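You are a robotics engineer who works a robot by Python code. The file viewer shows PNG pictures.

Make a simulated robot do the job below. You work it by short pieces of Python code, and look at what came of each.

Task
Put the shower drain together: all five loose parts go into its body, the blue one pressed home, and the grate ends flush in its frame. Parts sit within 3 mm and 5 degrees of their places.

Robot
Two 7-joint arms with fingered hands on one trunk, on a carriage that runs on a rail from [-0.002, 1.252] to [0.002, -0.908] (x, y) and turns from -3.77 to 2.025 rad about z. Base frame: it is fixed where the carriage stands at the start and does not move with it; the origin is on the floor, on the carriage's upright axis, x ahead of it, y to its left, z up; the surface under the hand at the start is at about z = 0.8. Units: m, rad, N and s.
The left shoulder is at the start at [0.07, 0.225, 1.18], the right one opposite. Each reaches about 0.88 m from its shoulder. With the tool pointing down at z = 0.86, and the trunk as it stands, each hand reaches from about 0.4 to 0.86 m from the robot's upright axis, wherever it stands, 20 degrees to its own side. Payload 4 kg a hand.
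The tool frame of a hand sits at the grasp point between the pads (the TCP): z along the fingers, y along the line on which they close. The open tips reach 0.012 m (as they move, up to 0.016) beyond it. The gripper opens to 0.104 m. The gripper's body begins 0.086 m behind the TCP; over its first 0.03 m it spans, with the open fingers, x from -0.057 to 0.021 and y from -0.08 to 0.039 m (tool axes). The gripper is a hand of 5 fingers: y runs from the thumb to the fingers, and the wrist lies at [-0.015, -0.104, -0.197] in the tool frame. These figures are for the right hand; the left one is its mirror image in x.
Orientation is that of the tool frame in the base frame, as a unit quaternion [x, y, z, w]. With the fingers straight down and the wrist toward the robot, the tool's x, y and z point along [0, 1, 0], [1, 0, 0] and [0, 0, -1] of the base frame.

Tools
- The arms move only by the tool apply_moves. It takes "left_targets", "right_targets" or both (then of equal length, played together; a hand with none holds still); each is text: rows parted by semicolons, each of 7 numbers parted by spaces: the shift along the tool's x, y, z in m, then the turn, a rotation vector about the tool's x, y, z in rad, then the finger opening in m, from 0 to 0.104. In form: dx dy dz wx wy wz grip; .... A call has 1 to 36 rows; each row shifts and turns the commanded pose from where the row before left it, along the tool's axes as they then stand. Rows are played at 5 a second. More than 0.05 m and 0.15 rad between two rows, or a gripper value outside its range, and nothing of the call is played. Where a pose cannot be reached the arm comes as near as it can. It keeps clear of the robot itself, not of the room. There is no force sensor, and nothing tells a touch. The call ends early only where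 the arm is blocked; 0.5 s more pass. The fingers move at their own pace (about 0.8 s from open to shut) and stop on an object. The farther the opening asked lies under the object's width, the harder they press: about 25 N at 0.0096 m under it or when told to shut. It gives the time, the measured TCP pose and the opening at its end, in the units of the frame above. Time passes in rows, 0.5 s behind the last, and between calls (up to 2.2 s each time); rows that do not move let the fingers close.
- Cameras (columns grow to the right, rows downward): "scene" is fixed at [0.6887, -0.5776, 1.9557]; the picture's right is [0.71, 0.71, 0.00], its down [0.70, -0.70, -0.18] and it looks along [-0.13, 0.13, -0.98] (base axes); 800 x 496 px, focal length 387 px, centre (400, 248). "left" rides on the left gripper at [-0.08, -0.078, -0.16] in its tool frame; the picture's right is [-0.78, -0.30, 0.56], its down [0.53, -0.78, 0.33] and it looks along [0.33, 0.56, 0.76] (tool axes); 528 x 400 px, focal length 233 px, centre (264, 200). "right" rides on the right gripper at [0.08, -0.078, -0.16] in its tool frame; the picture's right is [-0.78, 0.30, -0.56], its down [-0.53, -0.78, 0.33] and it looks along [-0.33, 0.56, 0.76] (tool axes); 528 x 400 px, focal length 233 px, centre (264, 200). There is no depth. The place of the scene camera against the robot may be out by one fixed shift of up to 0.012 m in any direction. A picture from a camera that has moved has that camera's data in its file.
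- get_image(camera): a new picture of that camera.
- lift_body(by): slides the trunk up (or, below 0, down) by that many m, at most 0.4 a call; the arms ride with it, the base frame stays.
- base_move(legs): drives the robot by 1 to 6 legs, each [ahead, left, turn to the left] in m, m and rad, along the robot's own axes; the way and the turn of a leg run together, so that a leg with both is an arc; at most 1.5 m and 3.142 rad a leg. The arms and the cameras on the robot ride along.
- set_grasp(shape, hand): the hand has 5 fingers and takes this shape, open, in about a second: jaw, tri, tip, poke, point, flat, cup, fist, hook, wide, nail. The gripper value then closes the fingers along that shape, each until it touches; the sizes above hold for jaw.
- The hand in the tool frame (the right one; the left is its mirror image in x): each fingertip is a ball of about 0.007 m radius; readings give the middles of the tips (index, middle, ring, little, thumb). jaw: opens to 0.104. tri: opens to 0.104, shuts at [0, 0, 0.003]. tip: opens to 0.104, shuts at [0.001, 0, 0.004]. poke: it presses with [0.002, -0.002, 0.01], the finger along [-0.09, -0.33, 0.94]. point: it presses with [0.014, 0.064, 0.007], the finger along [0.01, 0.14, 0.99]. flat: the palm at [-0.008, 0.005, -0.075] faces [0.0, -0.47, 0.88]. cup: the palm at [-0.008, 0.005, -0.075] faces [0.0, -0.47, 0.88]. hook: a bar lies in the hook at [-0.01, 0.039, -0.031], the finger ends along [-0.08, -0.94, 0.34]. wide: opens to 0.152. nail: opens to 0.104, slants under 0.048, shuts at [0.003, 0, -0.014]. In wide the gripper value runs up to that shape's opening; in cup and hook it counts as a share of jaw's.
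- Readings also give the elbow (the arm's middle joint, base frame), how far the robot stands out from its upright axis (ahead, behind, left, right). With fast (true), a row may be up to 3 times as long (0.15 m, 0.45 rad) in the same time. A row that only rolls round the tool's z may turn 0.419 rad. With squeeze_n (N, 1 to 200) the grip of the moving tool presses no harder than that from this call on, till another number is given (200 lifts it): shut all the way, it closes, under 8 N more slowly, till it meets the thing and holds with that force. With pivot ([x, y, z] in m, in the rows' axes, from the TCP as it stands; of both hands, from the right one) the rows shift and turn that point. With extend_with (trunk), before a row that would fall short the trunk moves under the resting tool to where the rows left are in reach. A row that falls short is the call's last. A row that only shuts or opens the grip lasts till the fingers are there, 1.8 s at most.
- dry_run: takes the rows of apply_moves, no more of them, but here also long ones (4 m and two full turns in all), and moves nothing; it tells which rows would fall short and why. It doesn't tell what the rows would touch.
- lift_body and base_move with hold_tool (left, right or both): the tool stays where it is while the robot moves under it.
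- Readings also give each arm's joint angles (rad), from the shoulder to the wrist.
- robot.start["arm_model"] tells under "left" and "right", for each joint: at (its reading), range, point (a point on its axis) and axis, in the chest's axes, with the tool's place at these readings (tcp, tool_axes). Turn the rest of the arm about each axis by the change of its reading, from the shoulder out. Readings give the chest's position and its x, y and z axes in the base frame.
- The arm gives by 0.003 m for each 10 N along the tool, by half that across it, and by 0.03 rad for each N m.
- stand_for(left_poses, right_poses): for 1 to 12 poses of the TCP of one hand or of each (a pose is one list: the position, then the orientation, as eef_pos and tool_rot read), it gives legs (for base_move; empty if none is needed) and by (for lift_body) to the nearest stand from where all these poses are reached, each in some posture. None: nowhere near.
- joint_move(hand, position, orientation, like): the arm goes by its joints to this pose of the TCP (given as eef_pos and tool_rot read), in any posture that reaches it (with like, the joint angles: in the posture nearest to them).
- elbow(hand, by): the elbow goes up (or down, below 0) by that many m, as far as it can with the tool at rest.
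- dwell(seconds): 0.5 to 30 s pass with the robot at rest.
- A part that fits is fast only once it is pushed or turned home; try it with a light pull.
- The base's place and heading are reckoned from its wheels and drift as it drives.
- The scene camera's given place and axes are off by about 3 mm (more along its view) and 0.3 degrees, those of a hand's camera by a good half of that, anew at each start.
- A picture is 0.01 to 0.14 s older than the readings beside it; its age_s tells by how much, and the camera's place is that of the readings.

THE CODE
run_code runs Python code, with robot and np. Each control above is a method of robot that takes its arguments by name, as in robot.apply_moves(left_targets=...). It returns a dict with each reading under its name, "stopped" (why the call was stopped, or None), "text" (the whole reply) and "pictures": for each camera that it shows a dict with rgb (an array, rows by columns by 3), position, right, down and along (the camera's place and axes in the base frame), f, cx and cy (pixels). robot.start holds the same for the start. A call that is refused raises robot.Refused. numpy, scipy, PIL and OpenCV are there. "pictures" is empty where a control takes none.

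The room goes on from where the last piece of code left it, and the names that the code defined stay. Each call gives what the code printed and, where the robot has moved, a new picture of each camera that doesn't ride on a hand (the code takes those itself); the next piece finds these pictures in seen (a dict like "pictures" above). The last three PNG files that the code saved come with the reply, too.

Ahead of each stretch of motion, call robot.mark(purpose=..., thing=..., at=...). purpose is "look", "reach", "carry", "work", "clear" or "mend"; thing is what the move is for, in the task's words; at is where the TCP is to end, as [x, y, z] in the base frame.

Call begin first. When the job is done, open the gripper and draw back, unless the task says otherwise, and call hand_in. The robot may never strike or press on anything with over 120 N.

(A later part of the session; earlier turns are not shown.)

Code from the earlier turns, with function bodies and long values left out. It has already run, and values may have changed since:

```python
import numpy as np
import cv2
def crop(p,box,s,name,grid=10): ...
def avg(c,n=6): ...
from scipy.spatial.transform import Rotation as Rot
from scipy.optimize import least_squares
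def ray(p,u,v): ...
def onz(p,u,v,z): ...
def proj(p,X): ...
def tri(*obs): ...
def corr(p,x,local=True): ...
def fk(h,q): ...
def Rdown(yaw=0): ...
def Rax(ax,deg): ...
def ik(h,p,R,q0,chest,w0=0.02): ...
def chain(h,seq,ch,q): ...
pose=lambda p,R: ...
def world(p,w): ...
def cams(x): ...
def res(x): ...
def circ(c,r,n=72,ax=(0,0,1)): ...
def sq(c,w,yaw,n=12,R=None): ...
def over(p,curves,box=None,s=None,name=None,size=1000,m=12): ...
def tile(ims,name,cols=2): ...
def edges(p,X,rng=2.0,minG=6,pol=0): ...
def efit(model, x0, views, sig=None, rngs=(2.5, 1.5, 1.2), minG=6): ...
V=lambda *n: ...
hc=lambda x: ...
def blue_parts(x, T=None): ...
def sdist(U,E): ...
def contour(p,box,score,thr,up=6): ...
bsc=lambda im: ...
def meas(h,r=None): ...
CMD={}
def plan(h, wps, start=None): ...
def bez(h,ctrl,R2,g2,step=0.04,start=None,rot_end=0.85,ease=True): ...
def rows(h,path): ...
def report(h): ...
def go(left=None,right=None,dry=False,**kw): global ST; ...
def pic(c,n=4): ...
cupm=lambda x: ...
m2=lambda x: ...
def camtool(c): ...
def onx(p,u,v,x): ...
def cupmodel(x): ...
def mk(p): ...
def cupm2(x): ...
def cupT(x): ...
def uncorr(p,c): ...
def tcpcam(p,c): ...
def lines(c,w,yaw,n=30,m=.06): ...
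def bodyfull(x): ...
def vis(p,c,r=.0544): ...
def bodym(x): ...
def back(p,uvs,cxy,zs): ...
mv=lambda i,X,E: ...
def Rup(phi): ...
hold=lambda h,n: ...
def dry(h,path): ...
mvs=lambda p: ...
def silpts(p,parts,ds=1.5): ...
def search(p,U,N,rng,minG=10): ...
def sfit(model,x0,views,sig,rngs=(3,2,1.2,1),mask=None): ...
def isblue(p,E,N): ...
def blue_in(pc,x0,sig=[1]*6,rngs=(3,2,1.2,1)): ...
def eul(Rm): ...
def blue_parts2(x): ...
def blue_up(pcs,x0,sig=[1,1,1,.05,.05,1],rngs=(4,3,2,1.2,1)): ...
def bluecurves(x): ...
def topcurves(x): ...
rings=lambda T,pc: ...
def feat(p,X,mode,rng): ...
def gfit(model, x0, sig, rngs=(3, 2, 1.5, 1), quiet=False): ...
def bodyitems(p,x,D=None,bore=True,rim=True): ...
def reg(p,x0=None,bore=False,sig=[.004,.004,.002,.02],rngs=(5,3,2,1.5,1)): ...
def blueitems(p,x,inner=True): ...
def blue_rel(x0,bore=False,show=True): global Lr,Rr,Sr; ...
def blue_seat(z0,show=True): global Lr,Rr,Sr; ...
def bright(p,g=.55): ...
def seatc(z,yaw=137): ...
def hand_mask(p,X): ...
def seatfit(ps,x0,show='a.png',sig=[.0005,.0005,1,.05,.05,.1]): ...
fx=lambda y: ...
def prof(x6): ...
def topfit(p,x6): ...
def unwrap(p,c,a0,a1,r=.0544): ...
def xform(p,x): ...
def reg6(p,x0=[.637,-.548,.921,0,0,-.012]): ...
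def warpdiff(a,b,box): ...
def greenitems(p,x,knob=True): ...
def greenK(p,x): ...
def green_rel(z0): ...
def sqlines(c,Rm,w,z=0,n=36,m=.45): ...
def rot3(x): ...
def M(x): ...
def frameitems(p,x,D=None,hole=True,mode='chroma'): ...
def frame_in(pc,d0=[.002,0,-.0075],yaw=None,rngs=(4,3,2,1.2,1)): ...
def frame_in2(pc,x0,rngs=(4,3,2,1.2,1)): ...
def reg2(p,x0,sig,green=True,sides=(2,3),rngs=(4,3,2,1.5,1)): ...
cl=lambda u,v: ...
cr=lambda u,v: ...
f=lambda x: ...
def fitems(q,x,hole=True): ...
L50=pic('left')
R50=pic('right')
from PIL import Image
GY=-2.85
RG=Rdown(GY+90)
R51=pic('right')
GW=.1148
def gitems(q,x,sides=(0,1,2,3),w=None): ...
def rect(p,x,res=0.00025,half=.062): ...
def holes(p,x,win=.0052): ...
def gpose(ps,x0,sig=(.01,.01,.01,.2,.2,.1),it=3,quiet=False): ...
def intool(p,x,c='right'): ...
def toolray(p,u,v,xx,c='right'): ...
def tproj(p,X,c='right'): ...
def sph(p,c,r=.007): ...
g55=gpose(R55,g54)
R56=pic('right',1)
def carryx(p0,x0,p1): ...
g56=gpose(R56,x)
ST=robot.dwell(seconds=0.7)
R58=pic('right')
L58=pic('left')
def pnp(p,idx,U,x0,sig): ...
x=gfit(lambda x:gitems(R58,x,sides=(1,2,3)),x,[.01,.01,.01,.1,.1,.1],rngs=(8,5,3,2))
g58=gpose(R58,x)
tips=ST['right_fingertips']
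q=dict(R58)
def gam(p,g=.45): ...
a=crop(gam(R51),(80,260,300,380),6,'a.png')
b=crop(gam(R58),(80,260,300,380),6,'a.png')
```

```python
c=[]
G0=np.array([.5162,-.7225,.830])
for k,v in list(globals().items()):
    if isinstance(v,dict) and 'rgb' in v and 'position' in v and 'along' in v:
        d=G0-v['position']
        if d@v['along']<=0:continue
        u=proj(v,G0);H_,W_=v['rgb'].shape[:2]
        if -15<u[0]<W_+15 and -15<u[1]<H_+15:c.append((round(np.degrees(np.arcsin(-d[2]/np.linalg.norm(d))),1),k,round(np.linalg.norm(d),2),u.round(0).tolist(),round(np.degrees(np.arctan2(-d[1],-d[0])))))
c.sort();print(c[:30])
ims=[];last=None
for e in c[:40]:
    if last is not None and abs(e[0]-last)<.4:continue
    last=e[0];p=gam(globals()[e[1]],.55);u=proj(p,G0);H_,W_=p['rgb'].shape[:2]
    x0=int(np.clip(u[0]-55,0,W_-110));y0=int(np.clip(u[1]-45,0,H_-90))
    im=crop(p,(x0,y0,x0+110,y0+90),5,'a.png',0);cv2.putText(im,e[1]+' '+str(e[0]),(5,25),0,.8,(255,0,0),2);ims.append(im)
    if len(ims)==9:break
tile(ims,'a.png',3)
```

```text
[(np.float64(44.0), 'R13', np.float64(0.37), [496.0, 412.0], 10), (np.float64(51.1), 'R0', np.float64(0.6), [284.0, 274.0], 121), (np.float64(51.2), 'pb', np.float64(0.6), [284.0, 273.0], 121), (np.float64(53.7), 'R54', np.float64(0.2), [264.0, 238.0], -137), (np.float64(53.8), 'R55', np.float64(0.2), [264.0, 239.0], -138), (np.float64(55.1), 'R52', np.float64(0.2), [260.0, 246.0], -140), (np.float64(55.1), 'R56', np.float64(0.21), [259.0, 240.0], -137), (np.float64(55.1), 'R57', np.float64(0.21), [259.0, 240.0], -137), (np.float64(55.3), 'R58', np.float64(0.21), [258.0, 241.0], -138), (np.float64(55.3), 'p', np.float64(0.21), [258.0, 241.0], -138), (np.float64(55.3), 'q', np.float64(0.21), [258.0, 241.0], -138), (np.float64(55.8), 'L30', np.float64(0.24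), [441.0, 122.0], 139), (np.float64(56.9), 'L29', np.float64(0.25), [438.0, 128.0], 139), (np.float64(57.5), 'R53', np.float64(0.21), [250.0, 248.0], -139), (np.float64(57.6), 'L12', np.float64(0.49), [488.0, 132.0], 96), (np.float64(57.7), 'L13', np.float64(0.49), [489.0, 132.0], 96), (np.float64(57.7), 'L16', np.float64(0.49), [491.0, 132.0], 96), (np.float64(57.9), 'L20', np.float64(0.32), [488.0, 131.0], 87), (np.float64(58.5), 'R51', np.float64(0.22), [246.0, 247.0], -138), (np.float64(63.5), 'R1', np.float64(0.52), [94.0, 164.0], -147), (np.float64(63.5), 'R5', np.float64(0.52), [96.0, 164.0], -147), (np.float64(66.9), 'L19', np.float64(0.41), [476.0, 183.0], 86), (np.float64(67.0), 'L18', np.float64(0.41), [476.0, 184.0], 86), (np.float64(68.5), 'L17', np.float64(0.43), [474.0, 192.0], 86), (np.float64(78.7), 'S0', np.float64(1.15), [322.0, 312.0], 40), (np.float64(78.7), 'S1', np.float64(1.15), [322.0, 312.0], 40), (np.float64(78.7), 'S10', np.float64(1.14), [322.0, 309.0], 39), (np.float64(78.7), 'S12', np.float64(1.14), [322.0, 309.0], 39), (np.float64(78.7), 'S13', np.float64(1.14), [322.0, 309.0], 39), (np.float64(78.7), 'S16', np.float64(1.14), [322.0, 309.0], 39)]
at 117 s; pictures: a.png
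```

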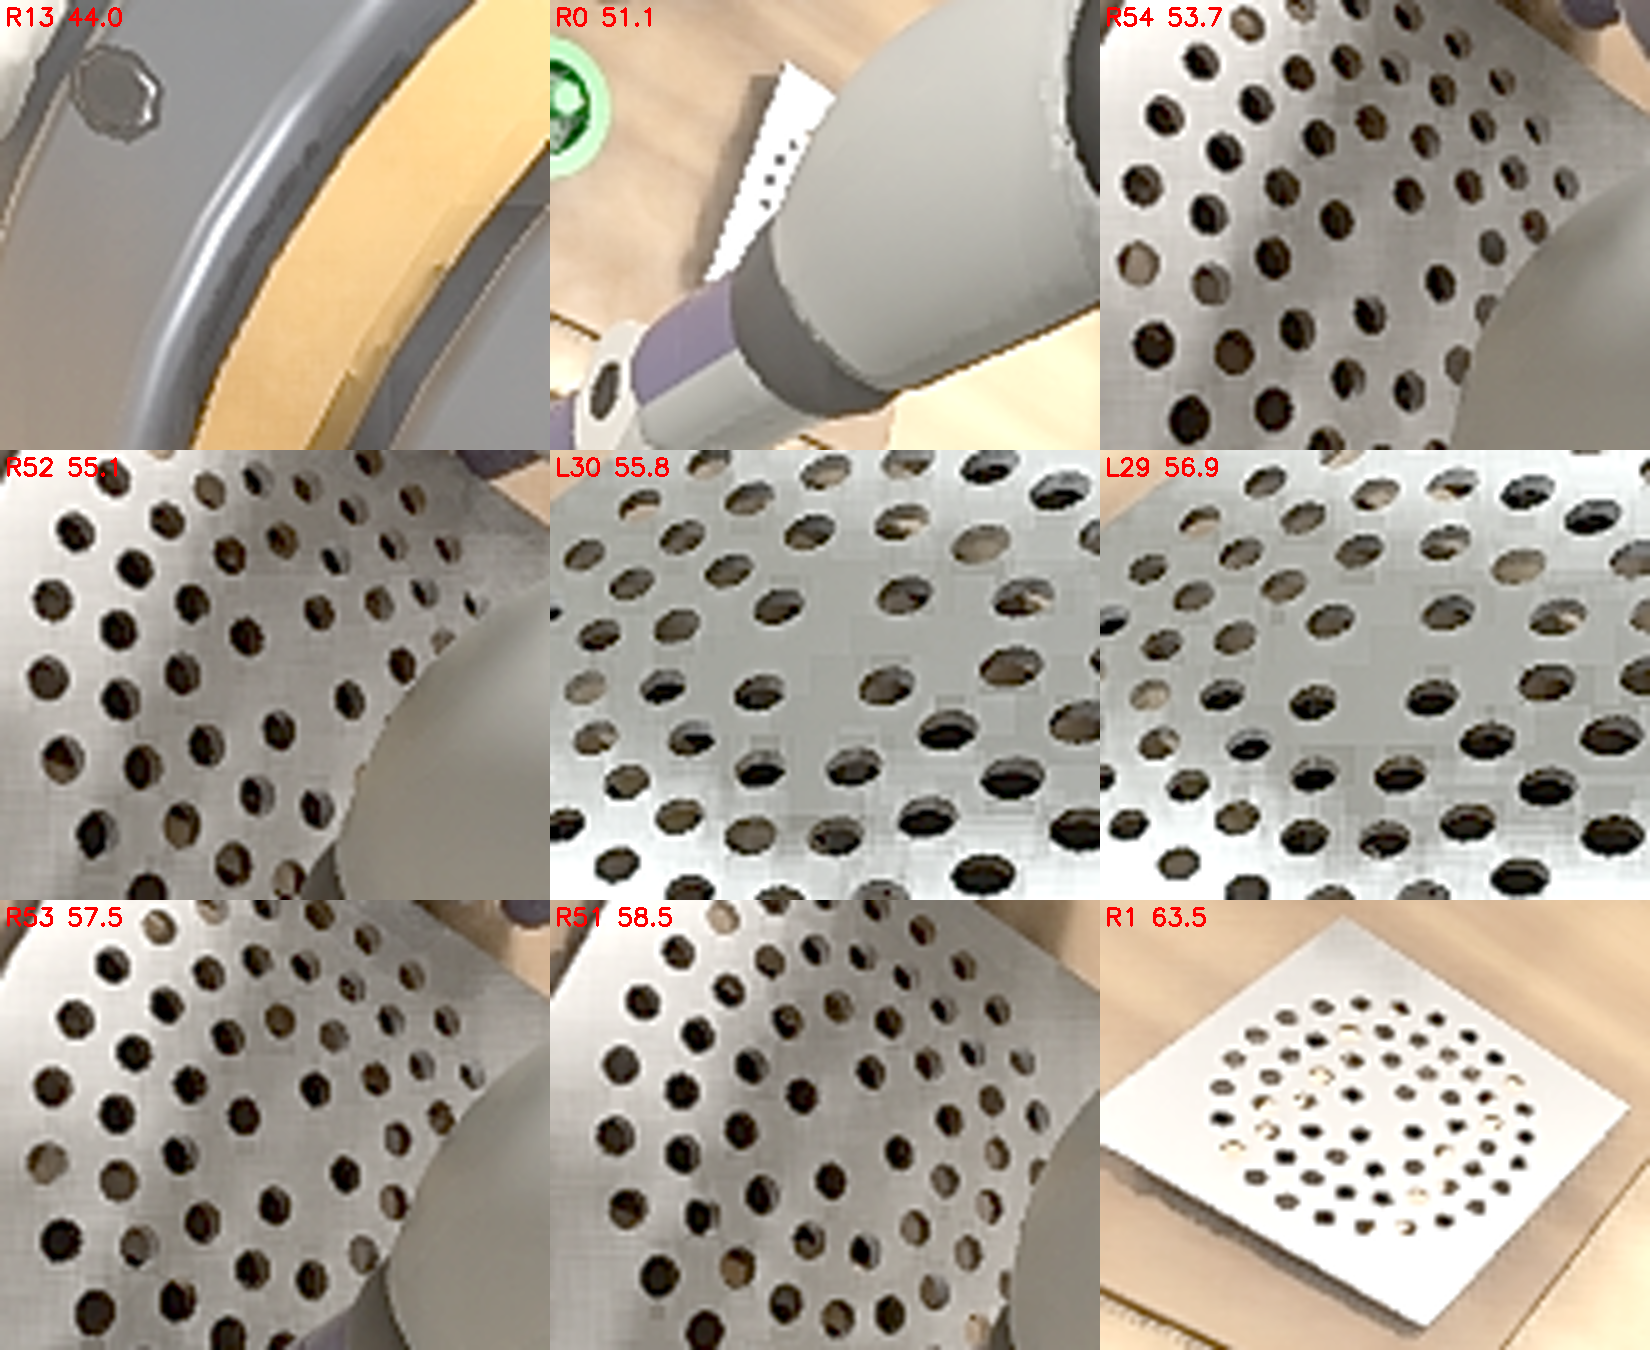

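```python
xa=-RG[:,0]
def Rt(deg,R=None):
    R=RG if R is None else R;return Rot.from_rotvec(-R[:,0]*np.radians(deg)).as_matrix()@R
print(Rt(4).round(3))
P=CMD['right'][0].copy();print(P)
robot.mark(purpose='mend',thing='grate',at=[.5115,-.7412,.825])
path=plan('right',[(P+[0,0,.005],None,.118,1),([.5122,-.7335,P[2]+.003],Rt(2),.138,1),([.512,-.7352,.834],Rt(4),.138,1),([.5118,-.7362,.8262],None,.136,1),([.5116,-.7392,.8252],None,.129,1),([.5115,-.7412,.825],None,.123,1)])
go(right=path,squeeze_n=13)
R59=pic('right');L59=pic('left')
x=np.r_[.5138,-.7395,.8385,0,0,g58[5]]
x=gfit(lambda x:gitems(R59,x,sides=(1,2,3)),x,[.01,.01,.004,.03,.03,.1],rngs=(8,5,3,2));print(x)
g59=gpose(R59,x);intool(R59,g59)
tile([crop(gam(R59,.6),(140,130,330,380),4,'b.png'),crop(L59,(450,30,528,120),10,'b.png')],'b.png')
```

```text
[[-0.999  0.05   0.003]
 [ 0.05   0.996  0.07 ]
 [-0.     0.07  -0.998]]
[ 0.5129 -0.7279  0.8391]
t 118.8 rows 6 stopped None chest [0.0004, -0.45, 1.1818]
["right joints allow a turn about the tool's z of: [2.618, -2.094]"]
right pos [ 0.5117 -0.7429  0.8254] err mm [ 0.2 -1.7  0.4] rot err deg [ 0.01 -0.01 -0.02] grip 0.1267 q [0.538, 0.792, -0.438, 1.47, 1.58, -1.506, -1.278] elbow [0.2063, -0.9125, 0.9782] 
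  tips [[0.0064, 0.068, -0.0031], [-0.0101, 0.0699, -0.0024], [-0.0274, 0.0673, -0.0044], [-0.0425, 0.0636, -0.0233], [0.0005, -0.0667, -0.0031]]
  n 102 med px 0.102
[ 0.5136 -0.7441  0.8443 -0.0605 -0.0018 -0.0793]
  holes [42] med px 0.033 [ 0.5147 -0.7414  0.8382] [ 0.11  0.05 -3.97]
  in tool mm [ -2.6   0.6 -14.4] rot deg [3.78 0.18 1.14] tcp [ 0.5122 -0.7409  0.8238]
at 119 s; pictures: scene, b.png
```

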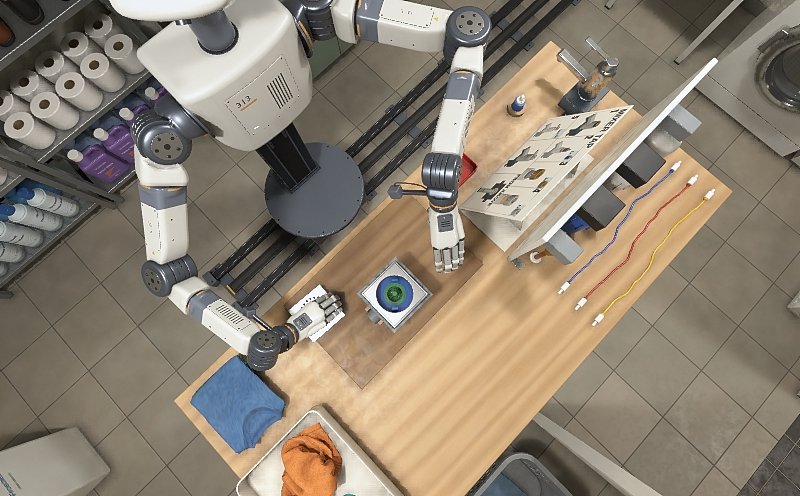

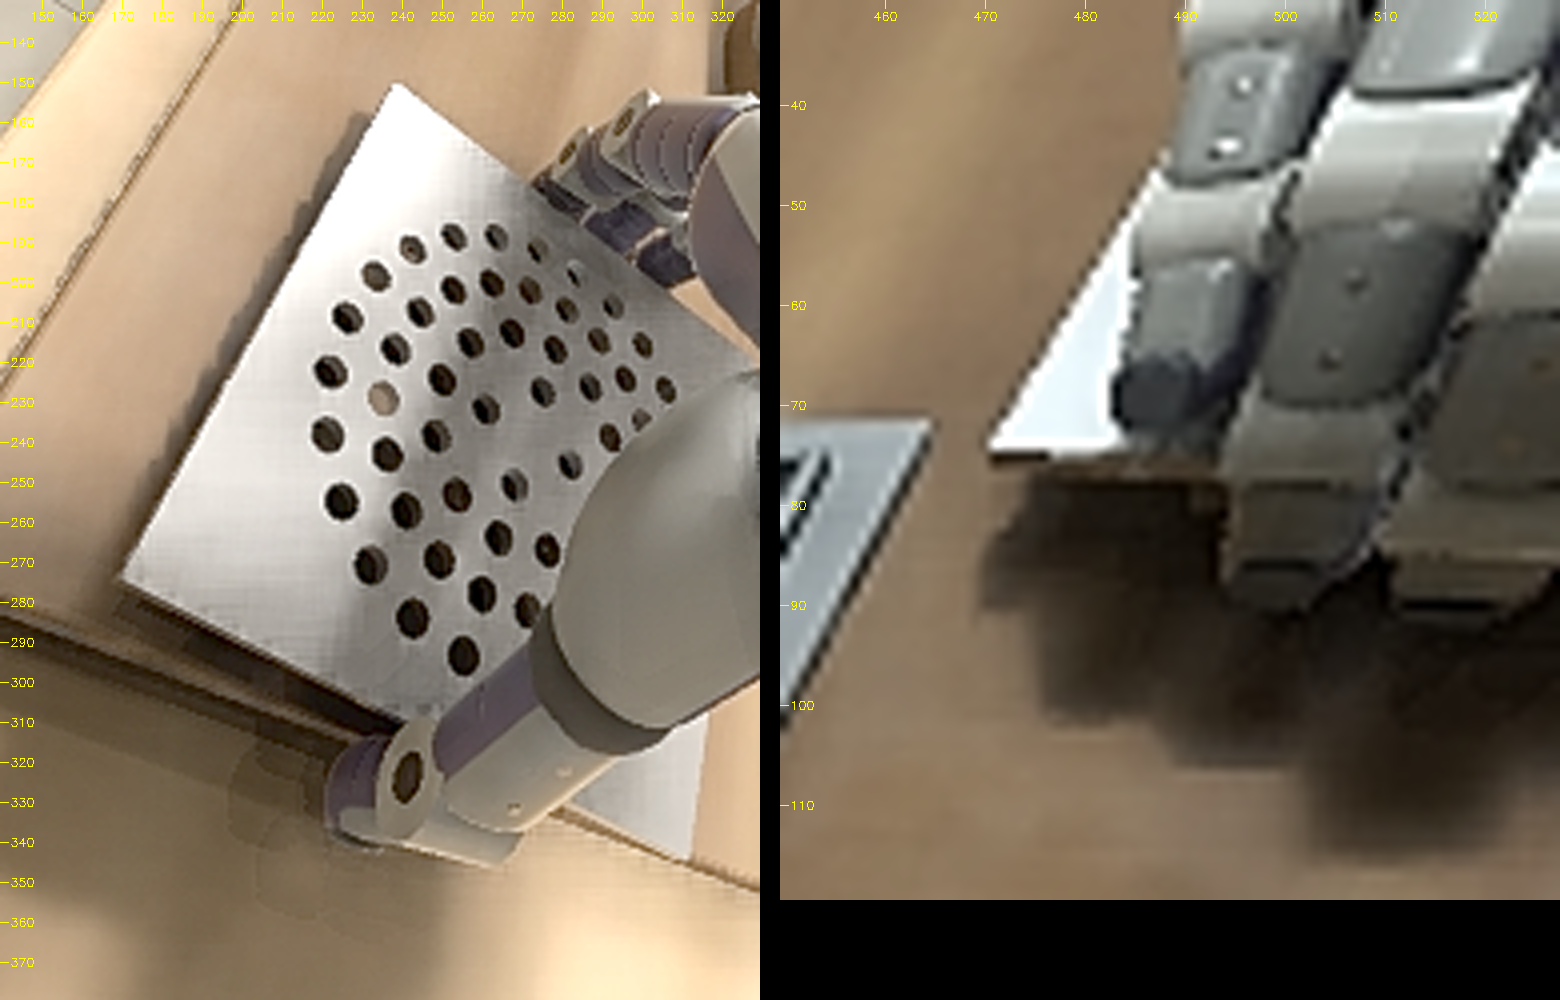

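```python
P=CMD['right'][0].copy()+[0,0,.0015]
go(right=plan('right',[(P,None,.116,1),(P,None,.109,1)]),squeeze_n=13)
R60=pic('right',1);L60=pic('left',1)
g60=gpose(R60,g59);intool(R60,g60)
tile([crop(gam(R60,.6),(140,130,330,380),4,'b.png'),crop(L60,(450,30,528,120),10,'b.png')],'b.png')
```

```text
t 119.8 rows 2 stopped None chest [0.0003, -0.4502, 1.1818]
["right joints allow a turn about the tool's z of: [2.618, -2.094]"]
right pos [ 0.5113 -0.7415  0.8266] err mm [-0.2 -0.3  0.1] rot err deg [ 0.24 -0.14 -0.02] grip 0.117 q [0.541, 0.792, -0.436, 1.466, 1.585, -1.51, -1.279] elbow [0.2058, -0.9118, 0.9831] 
  tips [[0.0063, 0.0658, -0.002], [-0.0111, 0.0638, -0.0001], [-0.027, 0.0645, -0.0029], [-0.0429, 0.0574, -0.0191], [0.0012, -0.0591, 0.0001]]
  holes [39] med px 0.045 [ 0.5147 -0.7408  0.8387] [ 0.1   0.11 -4.14]
  in tool mm [ -2.    0.6 -13.1] rot deg [4.09 0.12 1.44] tcp [ 0.5128 -0.7404  0.8256]
at 120 s; pictures: scene, b.png
```

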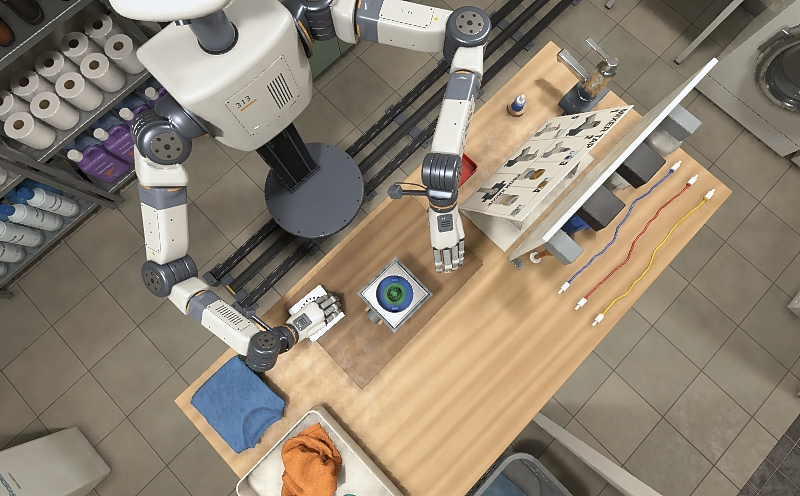

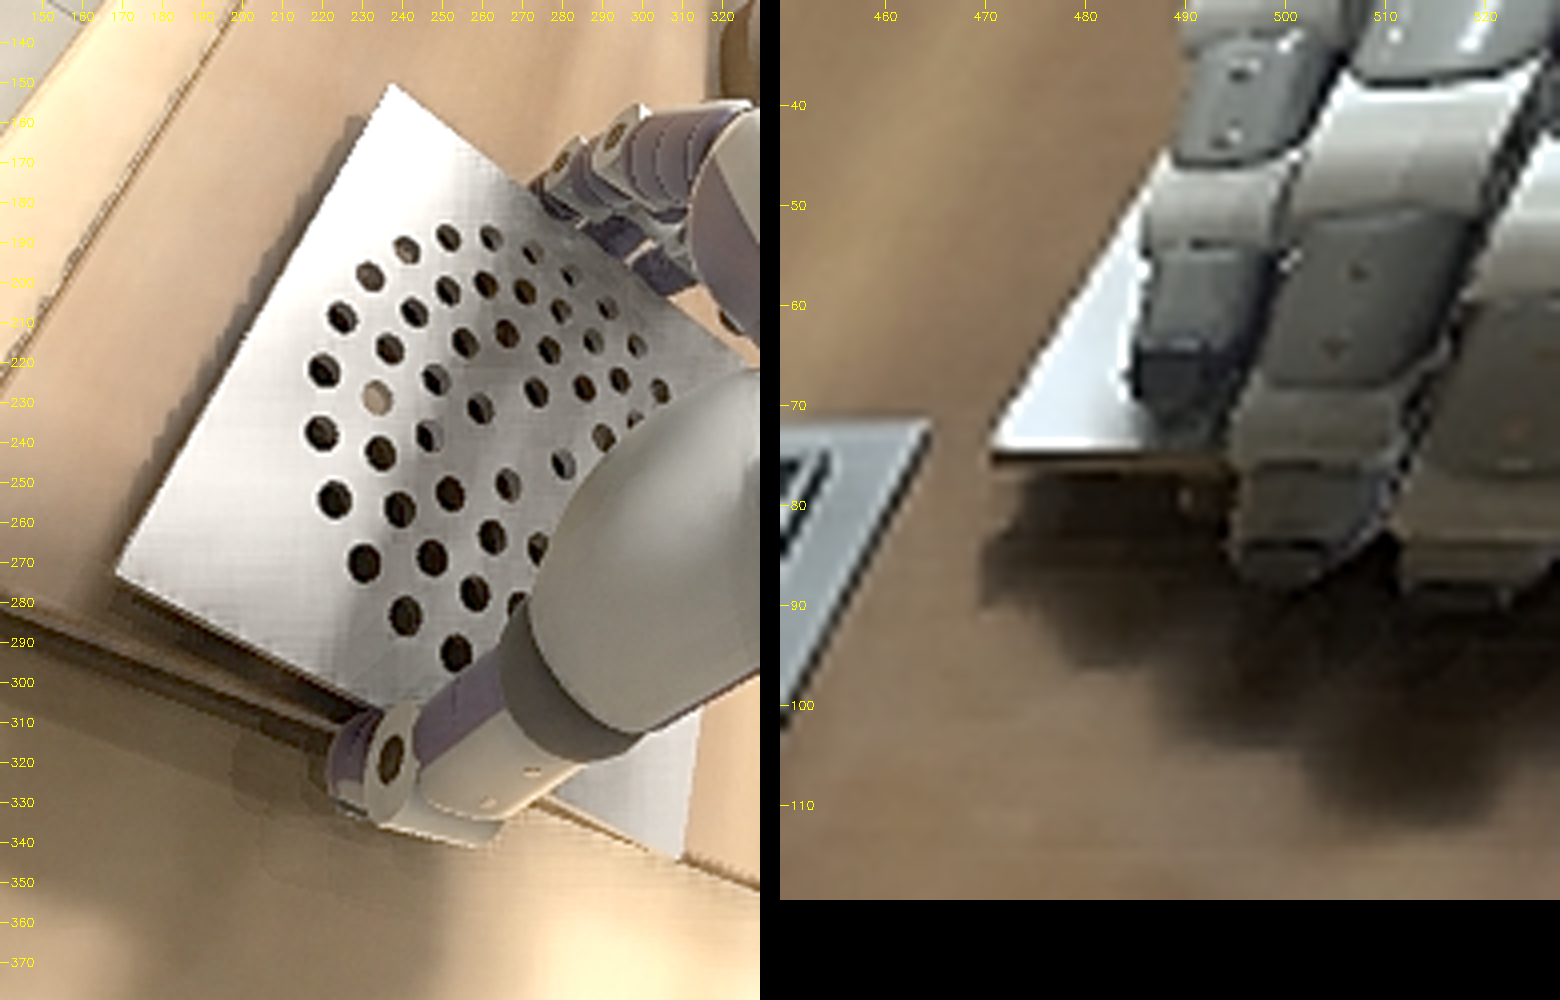

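```python
robot.mark(purpose='carry',thing='grate',at=[.634,-.547,.942])
P=CMD['right'][0].copy()
go(right=plan('right',[(P+[0,0,.005],None,None,1),(P+[.001,.002,.009],None,None,1),(P+[.002,.010,.012],None,None,1)]))
R61=pic('right',1)
def sides(p,x):
    c,Rm=intool(p,x);print('   thumb side z',round((c+Rm@[0,-.0574,0])[2]*1000,1),'finger side z',round((c+Rm@[0,.0574,0])[2]*1000,1))
sides(R60,g60)
g61=gpose(R61,carryx(R60,g60,R61));sides(R61,g61)
crop(gam(R61,.6),(140,130,330,380),4,'b.png');
```

```text
t 120.9 rows 3 stopped None chest [0.0008, -0.4502, 1.1818]
["right joints allow a turn about the tool's z of: [2.618, -2.094]"]
right pos [ 0.5145 -0.7334  0.8383] err mm [ 1.  -2.2 -0.2] rot err deg [0.02 0.09 0.22] grip 0.1159 q [0.565, 0.785, -0.443, 1.489, 1.578, -1.522, -1.236] elbow [0.213, -0.911, 0.9844] 
  tips [[0.0063, 0.0658, -0.002], [-0.0111, 0.0653, 0.0011], [-0.027, 0.0645, -0.0029], [-0.0429, 0.0574, -0.0191], [0.0012, -0.0591, 0.0001]]
  in tool mm [ -2.    0.6 -13.1] rot deg [4.09 0.12 1.44] tcp [ 0.5128 -0.7404  0.8256]
   thumb side z -17.2 finger side z -9.0
  holes [30] med px 0.04 [ 0.5168 -0.7326  0.8493] [-1.85 -6.08 -4.6 ]
  in tool mm [ -1.7   0.9 -11.3] rot deg [ 5.38 -6.28  1.63] tcp [ 0.5151 -0.7327  0.8379]
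   thumb side z -16.6 finger side z -6.1
at 121 s; pictures: scene, b.png
```

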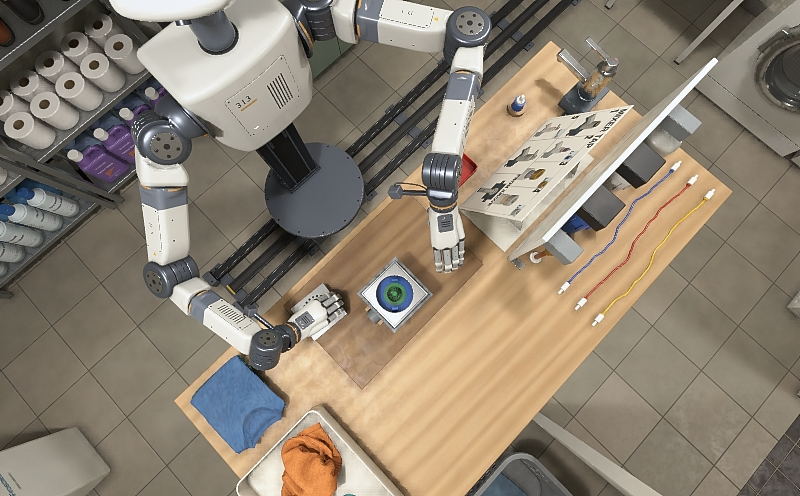

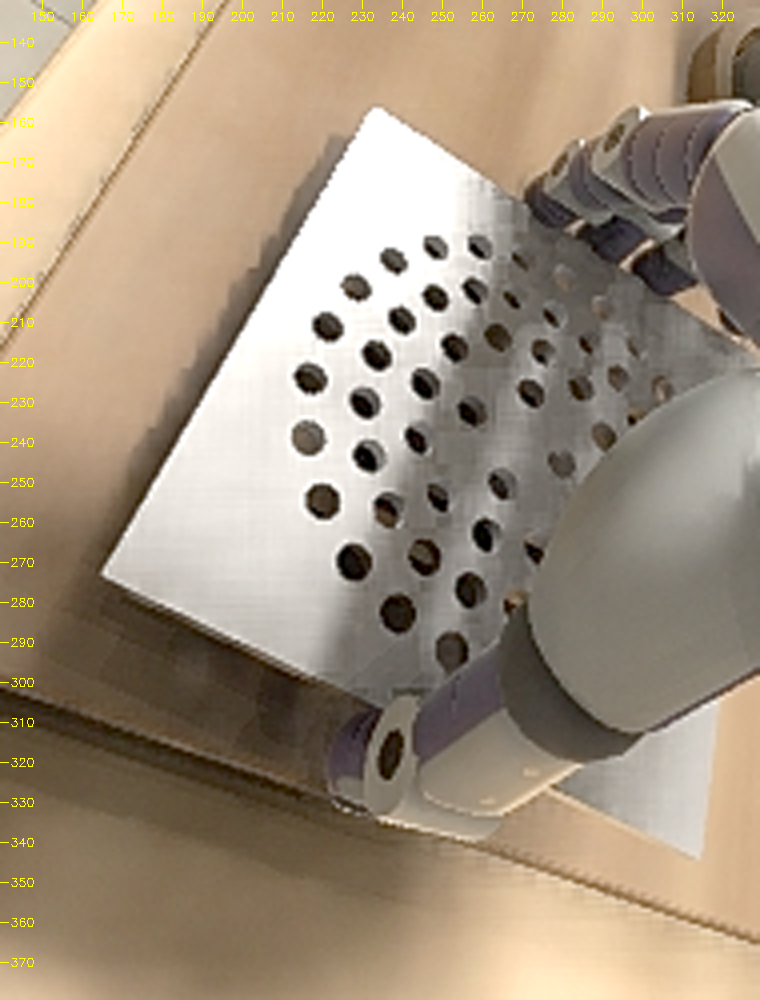

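```python
print('R50 jaw .06: PIP',toolray(R50,287.5,174,.016).round(1),'DIP',toolray(R50,270.5,191.5,.014).round(1))
c=[]
for k,v in list(globals().items()):
    if isinstance(v,dict) and 'rgb' in v and k[0]=='R' and k[1:].isdigit() and v['rgb'].shape[0]==400:c.append((int(k[1:]),k))
c.sort();print([k for _,k in c])
ims=[]
for _,k in c[:18:2]:
    im=crop(gam(globals()[k],.6),(225,150,335,300),4,'a.png');cv2.putText(im,k,(330,580),0,1,(255,0,0),2);ims.append(im)
tile(ims,'a.png',5)
chest=np.array(ST['chest position'])
def Rhook(h,th,psi):
    s=1 if h=='left' else -1
    return Rax([0,0,1],psi)@Rax([1,0,0],-s*th)@Rdown(90*s)
```

```text
R50 jaw .06: PIP [ 16.   44.3 -38.6] DIP [ 14.   38.4 -15.4]
['R0', 'R1', 'R5', 'R13', 'R14', 'R15', 'R16', 'R17', 'R18', 'R20', 'R24', 'R25', 'R26', 'R28', 'R29', 'R32', 'R38', 'R39', 'R40', 'R45', 'R46', 'R47', 'R48', 'R50', 'R51', 'R52', 'R53', 'R54', 'R55', 'R56', 'R57', 'R58', 'R59', 'R60', 'R61']
at 121 s; pictures: none, as the robot has not moved
```

View /tmp/a.png

```text
The path /tmp/a.png does not exist. Please provide a valid path.
```

```python
tile(ims,'fing.png',5)
def hookpose(h,c,th,psi,g,ins=.0534,zc=None):
    # c: plate centre xy, zc: height of middle fingertip centre; ins: its distance from the plate centre
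    s=1 if h=='left' else -1;R=Rhook(h,th,psi);tip=np.array([.011*s,g/2+.007,.004])
    T=np.array([c[0],c[1],zc])+Rax([0,0,1],psi)@[0,s*ins,0]
    return T-R@tip,R
for h in('left','right'):
    for th in(35,45):
        q=np.array(ST[h+'_joint angles']);p0,R0,_=CMD[h]
        p1,R1=hookpose(h,[.516,-.726],th,-4,.04,zc=.90)
        # continuous path in yaw
        y0={'left':-35,'right':87}[h];y1={'left':86,'right':-94}[h];s=1 if h=='left' else -1
        for t in np.linspace(0,1,25)[1:]:
            R=Rax([0,0,1],-4*t)@Rax([1,0,0],-s*th*t)@Rdown(y0+(y1+4-y0)*t);q,e1,e2=ik(h,p0+(p1-p0)*t+[0,0,.05*np.sin(np.pi*t)],R,q,chest)
        for c_,z,psi in(([.516,-.726],.83,-4),([.516,-.726],.96,-4),([.637,-.548],.942,-.5)):
            p,R=hookpose(h,c_,th,psi,.04,zc=z);q,e1,e2=ik(h,p,R,q,chest);pts=fk(h,q)[2]+chest
            print(h,th,p.round(3),q.round(2),round(e1,4),round(e2,3),'elbow',pts[3].round(2),'wrist',pts[5].round(3))
```

```text
left 35 [ 0.529 -0.693  0.849] [ 1.32 -0.35 -1.57  0.83 -1.82  1.48 -0.45] 0.0111 0.026 elbow [ 0.37 -0.36  1.1 ] wrist [ 0.509 -0.649  1.07 ]
left 35 [ 0.529 -0.693  0.979] [ 1.61 -0.35 -1.57  0.87 -1.55  1.6  -0.42] 0.0072 0.018 elbow [ 0.38 -0.36  1.19] wrist [ 0.512 -0.654  1.199]
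left 35 [ 0.648 -0.515  0.961] [ 1.58 -0.04 -1.6   0.83 -1.57  1.59 -0.72] 0.0 0.0 elbow [ 0.41 -0.26  1.19] wrist [ 0.634 -0.487  1.182]
left 45 [ 0.53  -0.69   0.852] [ 1.19 -0.28 -1.35  0.91 -1.99  1.47 -0.5 ] 0.0 0.0 elbow [ 0.37 -0.34  1.07] wrist [ 0.519 -0.623  1.065]
left 45 [ 0.53  -0.69   0.982] [ 1.39 -0.28 -1.22  0.99 -1.88  1.67 -0.43] 0.0 0.0 elbow [ 0.39 -0.34  1.13] wrist [ 0.519 -0.623  1.195]
left 45 [ 0.648 -0.511  0.964] [ 1.38  0.05 -1.18  0.96 -1.86  1.66 -0.74] 0.0 0.0 elbow [ 0.41 -0.23  1.12] wrist [ 0.634 -0.445  1.177]
right 35 [ 0.525 -0.76   0.849] [ 0.67  0.87 -0.64  1.71  1.02 -1.8   2.15] 0.0 0.0 elbow [ 0.23 -0.93  1.01] wrist [ 0.508 -0.787  1.07 ]
right 35 [ 0.525 -0.76   0.979] [ 1.04  0.97 -0.79  1.76  1.3  -1.96  2.26] 0.0 0.0 elbow [ 0.25 -0.95  1.09] wrist [ 0.508 -0.787  1.2  ]
right 35 [ 0.648 -0.582  0.961] [ 1.27  0.39 -1.    1.21  1.1  -1.89  2.25] 0.0 0.0 elbow [ 0.38 -0.79  1.1 ] wrist [ 0.632 -0.609  1.182]
right 45 [ 0.524 -0.764  0.852] [ 0.53  0.81 -0.38  1.66  1.07 -1.8   2.02] 0.0 0.0 elbow [ 0.21 -0.92  0.98] wrist [ 0.505 -0.828  1.065]
right 45 [ 0.524 -0.764  0.982] [ 0.86  0.94 -0.52  1.72  1.33 -1.96  2.17] 0.0 0.0 elbow [ 0.24 -0.94  1.06] wrist [ 0.505 -0.828  1.195]
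right 45 [ 0.648 -0.585  0.964] [ 1.16  0.4  -0.79  1.23  1.09 -1.88  2.18] 0.0 0.0 elbow [ 0.37 -0.79  1.07] wrist [ 0.632 -0.651  1.177]
at 121 s; pictures: none, as the robot has not moved
```

```python
P=CMD['right'][0].copy();Rn=Rt(2,Rdown(GY+90+2.5))
P2=P+[-.010,.006,-.0085]
robot.mark(purpose='mend',thing='grate',at=P2.round(4).tolist())
path=plan('right',[(P+[-.006,.004,-.002],Rt(3.3,Rdown(GY+91.5)),None,1),(P2,Rn,None,1),(P2,Rn,None,1),(P2,Rn,.136,1)])
go(right=path)
R62=pic('right');L62=pic('left');S62=pic('scene')
x=np.r_[.507,-.726,.8385,0,0,np.radians(-2.3)]
y=gfit(lambda x:gitems(R62,np.r_[x[:2],.8385,0,0,x[2]],sides=(1,2,3)),[x[0],x[1],x[5]],[.01,.01,.1],rngs=(8,5,3,2));print(y)
g62=gpose(R62,np.r_[y[:2],.8385,0,0,y[2]]);sides(R62,g62)
Image.fromarray(R62['rgb']).resize((1056,800),Image.LANCZOS).save('r62.png')
```

```text
t 122.5 rows 4 stopped None chest [0.0005, -0.4501, 1.1818]
["right joints allow a turn about the tool's z of: [2.618, -2.094]"]
right pos [ 0.5038 -0.7262  0.8293] err mm [ 0.3 -1.  -0.7] rot err deg [0.29 0.   0.12] grip 0.136 q [0.552, 0.785, -0.466, 1.524, 1.555, -1.525, -1.243] elbow [0.2117, -0.9108, 0.981] 
  tips [[0.0055, 0.0738, -0.0079], [-0.0114, 0.0745, -0.0079], [-0.0276, 0.0751, -0.0101], [-0.0437, 0.0714, -0.0301], [-0.0006, -0.0748, -0.0085]]
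  n 98 med px 0.124
[ 0.508  -0.7258 -0.0249]
  holes [44] med px 0.035 [ 0.5079 -0.726   0.8388] [ 0.17  0.14 -1.47]
  in tool mm [-3.7  0.5 -9.5] rot deg [2.06 0.03 1.17] tcp [ 0.5042 -0.7261  0.8293]
   thumb side z -11.6 finger side z -7.4
at 123 s; pictures: scene, r62.png
```

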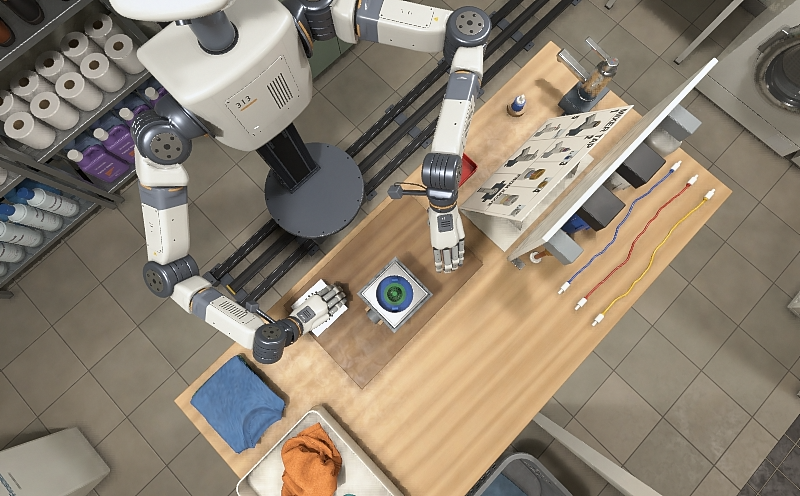

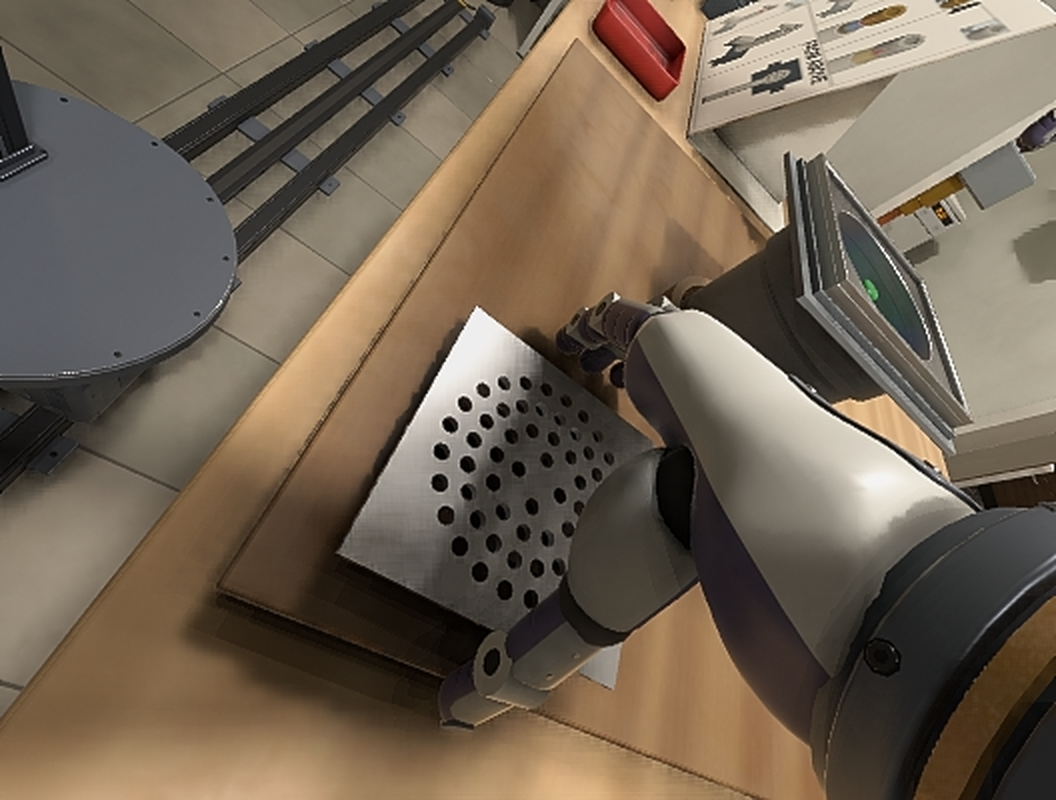

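```python
TH=45;GO=.034
def Rhook(h,psi,th=TH,beta=5):
    s=1 if h=='left' else -1
    n=[0,-s*np.sin(np.radians(33)),np.cos(np.radians(33))]
    R=Rax([1,0,0],-s*th)@Rdown(90*s);Rb=Rax(n,beta)@R
    if (Rb@[0,0,-1])[0]>0:Rb=Rax(n,-beta)@R
    return Rax([0,0,1],psi)@Rb
def hookpose(h,c,psi,ins,zc):
    s=1 if h=='left' else -1;R=Rhook(h,psi);tip=np.array([.0105*s,GO/2+.007,.004])
    T=np.array([c[0],c[1],zc])+Rax([0,0,1],psi)@[0,s*ins,0]
    return T-R@tip,R
def spheres(h,p,R,g):
    y=g/2+.007
    S=np.array([[.006,y,.004,.008],[-.011,y,.004,.008],[-.027,y,0,.008],[-.042,y,-.013,.008],[0,-y,.003,.009],[.007,y*.6+.022,-.038,.011],[-.04,y*.6+.018,-.045,.011],[.010,.026,-.075,.014],[-.044,.022,-.08,.014],[.002,-.03,-.07,.022],[-.015,-.03,-.105,.038],[-.015,-.075,-.15,.045],[-.015,-.104,-.197,.052],[.08,-.078,-.16,.025]])
    if h=='left':S[:,0]*=-1
    return S[:,:3]@R.T+p,S[:,3]
def boxd(X,lo,hi):return np.linalg.norm(np.maximum(np.maximum(np.array(lo)-X,X-np.array(hi)),0),axis=1)
def check(PL,PR,plate=True):
    ql=np.array(ST['left_joint angles']);qr=np.array(ST['right_joint angles']);chest=np.array(ST['chest position'])
    for i,(a,b) in enumerate(zip(PL,PR)):
        A,ra=spheres('left',*a);B,rb=spheres('right',*b);D=np.linalg.norm(A[:,None]-B,axis=2)-ra[:,None]-rb
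        ql,el,fl=ik('left',a[0],a[1],ql,chest);qr,er,fr=ik('right',b[0],b[1],qr,chest)
        bd=lambda X,r:(boxd(X,[.564,-.621,.82],[.71,-.475,.9345])-r).min()*1000
        gd=lambda X,r:(boxd(X,[.449,-.785,.8355],[.567,-.667,.8386])-r).min()*1000
        print(i,'hands %.0f'%(D.min()*1000),np.unravel_index(D.argmin(),D.shape)[0],np.unravel_index(D.argmin(),D.shape)[1],'body %.0f %.0f'%(bd(A,ra),bd(B,rb)),'grate %.0f %.0f'%(gd(A,ra),gd(B,rb)),'zmin %.3f %.3f'%((A[:,2]-ra).min(),(B[:,2]-rb).min()),'ymaxL %.2f'%(A[:,1]+ra).max(),'ik %.1f %.1f'%(el*1000,er*1000),'q6 %.2f %.2f'%(ql[5],qr[5]))
C0=np.array([.508,-.7255]);PSI=-1.5
pl,Rl=hookpose('left',C0,PSI,.074,.838);pr,Rr=hookpose('right',C0,PSI,.074,.838);print(pl,pr)
for h,p,R in(('left',pl,Rl),('right',pr,Rr)):print(h,spheres(h,p,R,GO)[0][:5].round(4))
from math import comb
def bezpts(Pn,u):
    Pn=np.array(Pn,float);t=np.linspace(0,1,400);k=len(Pn)-1
    X=sum(comb(k,i)*np.outer(t**i*(1-t)**(k-i),Pn[i]) for i in range(k+1));s=np.r_[0,np.cumsum(np.linalg.norm(np.diff(X,axis=0),axis=1))]
    return np.array([[np.interp(a*s[-1],s,X[:,j]) for j in range(3)] for a in u])
def turn(R0,R1,u,sign):
    rv=Rot.from_matrix(R1@R0.T).as_rotvec()
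    if np.sign(rv[2])!=sign:an=np.linalg.norm(rv);rv=-rv/an*(2*np.pi-an)
    print('turn',np.linalg.norm(rv));return [Rot.from_rotvec(rv*a).as_matrix()@R0 for a in u]
N=25;k=np.arange(1,N+1)
sm=lambda t:(lambda t:t*t*(3-2*t))(np.clip(t,0,1))
w=np.r_[0,.5,np.ones(N-3),.5];ur=np.cumsum(w)/w.sum()
p0,R0,g0=CMD['right']
XR=bezpts([p0,p0+[0,0,.10],[.49,-.80,.95],[.51,-.82,.90],pr],np.interp(k,[0,1,3,12,N],[0,.08,.28,.6,1]))
PR=[[x,R,g0+(GO-g0)*sm((i-2)/8)] for i,(x,R) in enumerate(zip(XR,turn(R0,Rr,ur,-1)))]
p0,R0,g0=CMD['left']
XL=bezpts([p0,[.50,-.40,1.0],[.50,-.55,.97],[.51,-.62,.90],pl],sm(k/N)**1.3)
w=np.r_[.5,np.ones(18),.5,np.zeros(N-20)];ul=np.cumsum(w)/w.sum()
PL=[[x,R,g0+(GO-g0)*sm((i-1)/8)] for i,(x,R) in enumerate(zip(XL,turn(R0,Rl,ul,1)))]
check(PL,PR)
```

```text
[ 0.5201 -0.6652  0.8583] [ 0.517  -0.7864  0.8583]
left [[ 0.5264 -0.6507  0.8388]
 [ 0.5094 -0.6515  0.838 ]
 [ 0.4932 -0.6495  0.84  ]
 [ 0.4774 -0.641   0.8485]
 [ 0.5203 -0.6842  0.8732]]
right [[ 0.5225 -0.8011  0.8388]
 [ 0.5056 -0.7994  0.838 ]
 [ 0.4892 -0.8006  0.84  ]
 [ 0.473  -0.8083  0.8485]
 [ 0.5182 -0.7673  0.8732]]
turn 3.2081415626673504
turn 2.285463906152951
0 hands 271 0 6 body 68 28 grate 298 7 zmin 0.987 0.831 ymaxL -0.26 ik 0.0 0.0 q6 1.04 -1.54
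1 hands 275 0 6 body 71 31 grate 303 18 zmin 0.985 0.850 ymaxL -0.27 ik 0.0 0.0 q6 1.08 -1.55
2 hands 282 0 3 body 74 42 grate 307 34 zmin 0.982 0.868 ymaxL -0.27 ik 0.0 0.0 q6 1.12 -1.54
3 hands 292 0 3 body 79 50 grate 309 39 zmin 0.980 0.875 ymaxL -0.27 ik 0.0 0.0 q6 1.16 -1.52
4 hands 293 4 5 body 82 61 grate 309 43 zmin 0.978 0.882 ymaxL -0.28 ik 0.0 0.0 q6 1.20 -1.49
5 hands 294 4 5 body 84 72 grate 306 47 zmin 0.976 0.885 ymaxL -0.28 ik 0.0 0.0 q6 1.25 -1.47
6 hands 297 4 5 body 82 84 grate 300 49 zmin 0.975 0.888 ymaxL -0.29 ik 0.0 0.0 q6 1.29 -1.46
7 hands 299 4 5 body 77 98 grate 292 52 zmin 0.973 0.890 ymaxL -0.30 ik 0.0 0.0 q6 1.34 -1.44
8 hands 299 4 5 body 67 111 grate 280 54 zmin 0.971 0.893 ymaxL -0.31 ik 0.0 0.0 q6 1.38 -1.43
9 hands 287 13 13 body 55 125 grate 265 56 zmin 0.966 0.895 ymaxL -0.33 ik 0.0 0.0 q6 1.42 -1.42
10 hands 274 13 13 body 41 136 grate 246 56 zmin 0.960 0.895 ymaxL -0.35 ik 0.0 0.0 q6 1.46 -1.41
11 hands 262 13 13 body 30 145 grate 226 56 zmin 0.952 0.894 ymaxL -0.37 ik 0.0 0.0 q6 1.48 -1.41
12 hands 250 13 13 body 27 152 grate 204 56 zmin 0.944 0.891 ymaxL -0.39 ik 0.0 0.0 q6 1.50 -1.41
13 hands 239 13 13 body 27 160 grate 181 54 zmin 0.934 0.887 ymaxL -0.41 ik 0.0 0.0 q6 1.51 -1.41
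14 hands 223 4 4 body 26 166 grate 159 51 zmin 0.923 0.882 ymaxL -0.43 ik 0.0 0.0 q6 1.51 -1.42
15 hands 200 4 4 body 23 171 grate 136 47 zmin 0.912 0.876 ymaxL -0.45 ik 0.0 0.0 q6 1.51 -1.43
16 hands 178 4 4 body 26 176 grate 115 44 zmin 0.899 0.870 ymaxL -0.47 ik 0.0 0.0 q6 1.50 -1.45
17 hands 157 4 4 body 30 174 grate 94 39 zmin 0.887 0.865 ymaxL -0.48 ik 0.0 0.0 q6 1.49 -1.47
18 hands 137 4 4 body 30 170 grate 73 34 zmin 0.874 0.859 ymaxL -0.50 ik 0.0 0.0 q6 1.47 -1.50
19 hands 119 4 4 body 32 166 grate 53 29 zmin 0.863 0.853 ymaxL -0.51 ik 0.0 0.0 q6 1.45 -1.54
20 hands 103 4 4 body 30 162 grate 37 25 zmin 0.852 0.848 ymaxL -0.52 ik 0.0 0.0 q6 1.43 -1.58
21 hands 89 4 4 body 28 157 grate 24 20 zmin 0.843 0.844 ymaxL -0.53 ik 0.0 0.0 q6 1.41 -1.62
22 hands 79 4 4 body 26 153 grate 14 16 zmin 0.836 0.839 ymaxL -0.54 ik 0.0 0.0 q6 1.40 -1.66
23 hands 70 4 4 body 25 148 grate 9 11 zmin 0.831 0.834 ymaxL -0.55 ik 0.0 0.0 q6 1.39 -1.70
24 hands 65 4 4 body 25 144 grate 7 6 zmin 0.830 0.830 ymaxL -0.55 ik 0.0 0.0 q6 1.39 -1.72
at 123 s; pictures: none, as the robot has not moved
```

```python
go(left=PL,right=PR,dry=True)
def both(c,psi,ins,zc,insr=None,zr=None):
    a=hookpose('left',c,psi,ins,zc);b=hookpose('right',c,psi,ins if insr is None else insr,zc if zr is None else zr);return [a[0],a[1],GO],[b[0],b[1],GO]
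seq=[both(C0,PSI,.066,.83),both(C0,PSI,.0534,.83),both(C0,PSI,.0534,.87),both(C0,PSI,.0534,.91),both(C0,PSI,.0534,.955),both([.54,-.69],PSI,.0534,.96),both([.57,-.655],PSI,.0534,.96),both([.595,-.62],PSI,.0534,.96),both([.62,-.58],PSI,.0534,.96),both([.637,-.548],-.5,.0534,.96),both([.637,-.548],-.5,.0534,.942)]
print(robot.dry_run(left_targets=rows('left',PL+[s[0] for s in seq]),right_targets=rows('right',PR+[s[1] for s in seq]))['text'])
```

```text
every row is in reach
left fingertips at the last pose, as now bent (base frame): [[0.524, -0.607, 0.813], [0.507, -0.608, 0.81], [0.491, -0.606, 0.811], [0.473, -0.598, 0.828], [0.518, -0.714, 0.919]]
right fingertips at the last pose, as now bent (base frame): [[0.52, -0.847, 0.812], [0.503, -0.844, 0.81], [0.486, -0.845, 0.811], [0.469, -0.855, 0.828], [0.518, -0.74, 0.917]]
every row is in reach
left fingertips at the last pose, as now bent (base frame): [[0.651, -0.45, 0.916], [0.634, -0.451, 0.914], [0.618, -0.449, 0.915], [0.599, -0.441, 0.932], [0.647, -0.556, 1.022]]
right fingertips at the last pose, as now bent (base frame): [[0.651, -0.648, 0.915], [0.634, -0.646, 0.914], [0.617, -0.648, 0.914], [0.6, -0.657, 0.931], [0.647, -0.542, 1.021]]
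at 123 s; pictures: scene
```

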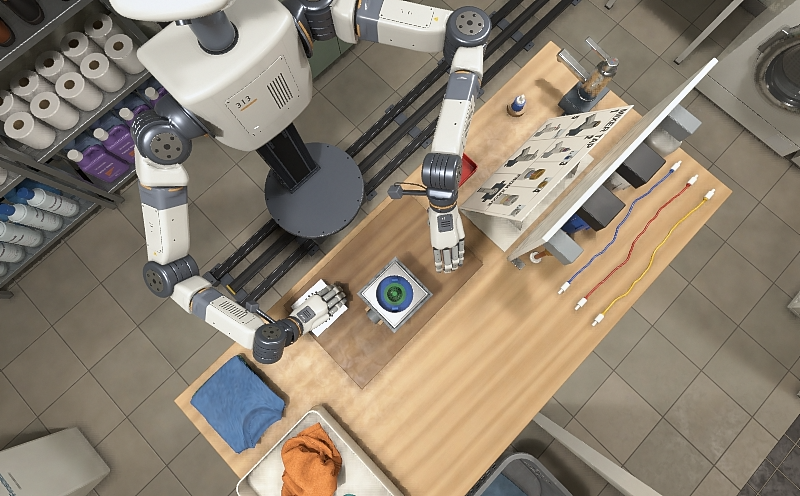

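```python
robot.mark(purpose='mend',thing='grate',at=pr.round(4).tolist())
go(left=PL,right=PR,squeeze_n=200)
R63=pic('right');L63=pic('left');S63=pic('scene')
Image.fromarray(R63['rgb']).resize((1056,800),Image.LANCZOS).save('r63.png')
Image.fromarray(L63['rgb']).resize((1056,800),Image.LANCZOS).save('l63.png')
```

```text
t 128.0 rows 25 stopped None chest [0.0004, -0.4502, 1.1818]
["left joints allow a turn about the tool's z of: [1.396, -3.491]", "right joints allow a turn about the tool's z of: [1.396, -4.363]"]
left pos [ 0.519  -0.6658  0.8584] err mm [-1.1 -0.6  0.1] rot err deg [-0.04  0.01  0.04] grip 0.0341 q [1.276, -0.138, -1.515, 1.173, -1.895, 1.396, -0.204] elbow [0.3947, -0.296, 1.0869] 
  tips [[-0.0062, 0.0239, 0.0041], [0.0123, 0.0242, 0.004], [0.0278, 0.0253, 0.0002], [0.0428, 0.0269, -0.0118], [0.0001, -0.0246, 0.0035]]
right pos [ 0.5175 -0.7885  0.8597] err mm [ 0.5 -2.1  1.4] rot err deg [-0.09  0.16 -0.09] grip 0.0329 q [0.504, 0.888, -0.379, 1.693, 1.105, -1.738, 2.023] elbow [0.1864, -0.9341, 0.9976] 
  tips [[0.0063, 0.0232, 0.0033], [-0.0105, 0.0243, 0.0032], [-0.0273, 0.0249, 0.0013], [-0.043, 0.0272, -0.0122], [-0.0005, -0.0256, 0.0027]]
at 128 s; pictures: scene, r63.png, l63.png
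```

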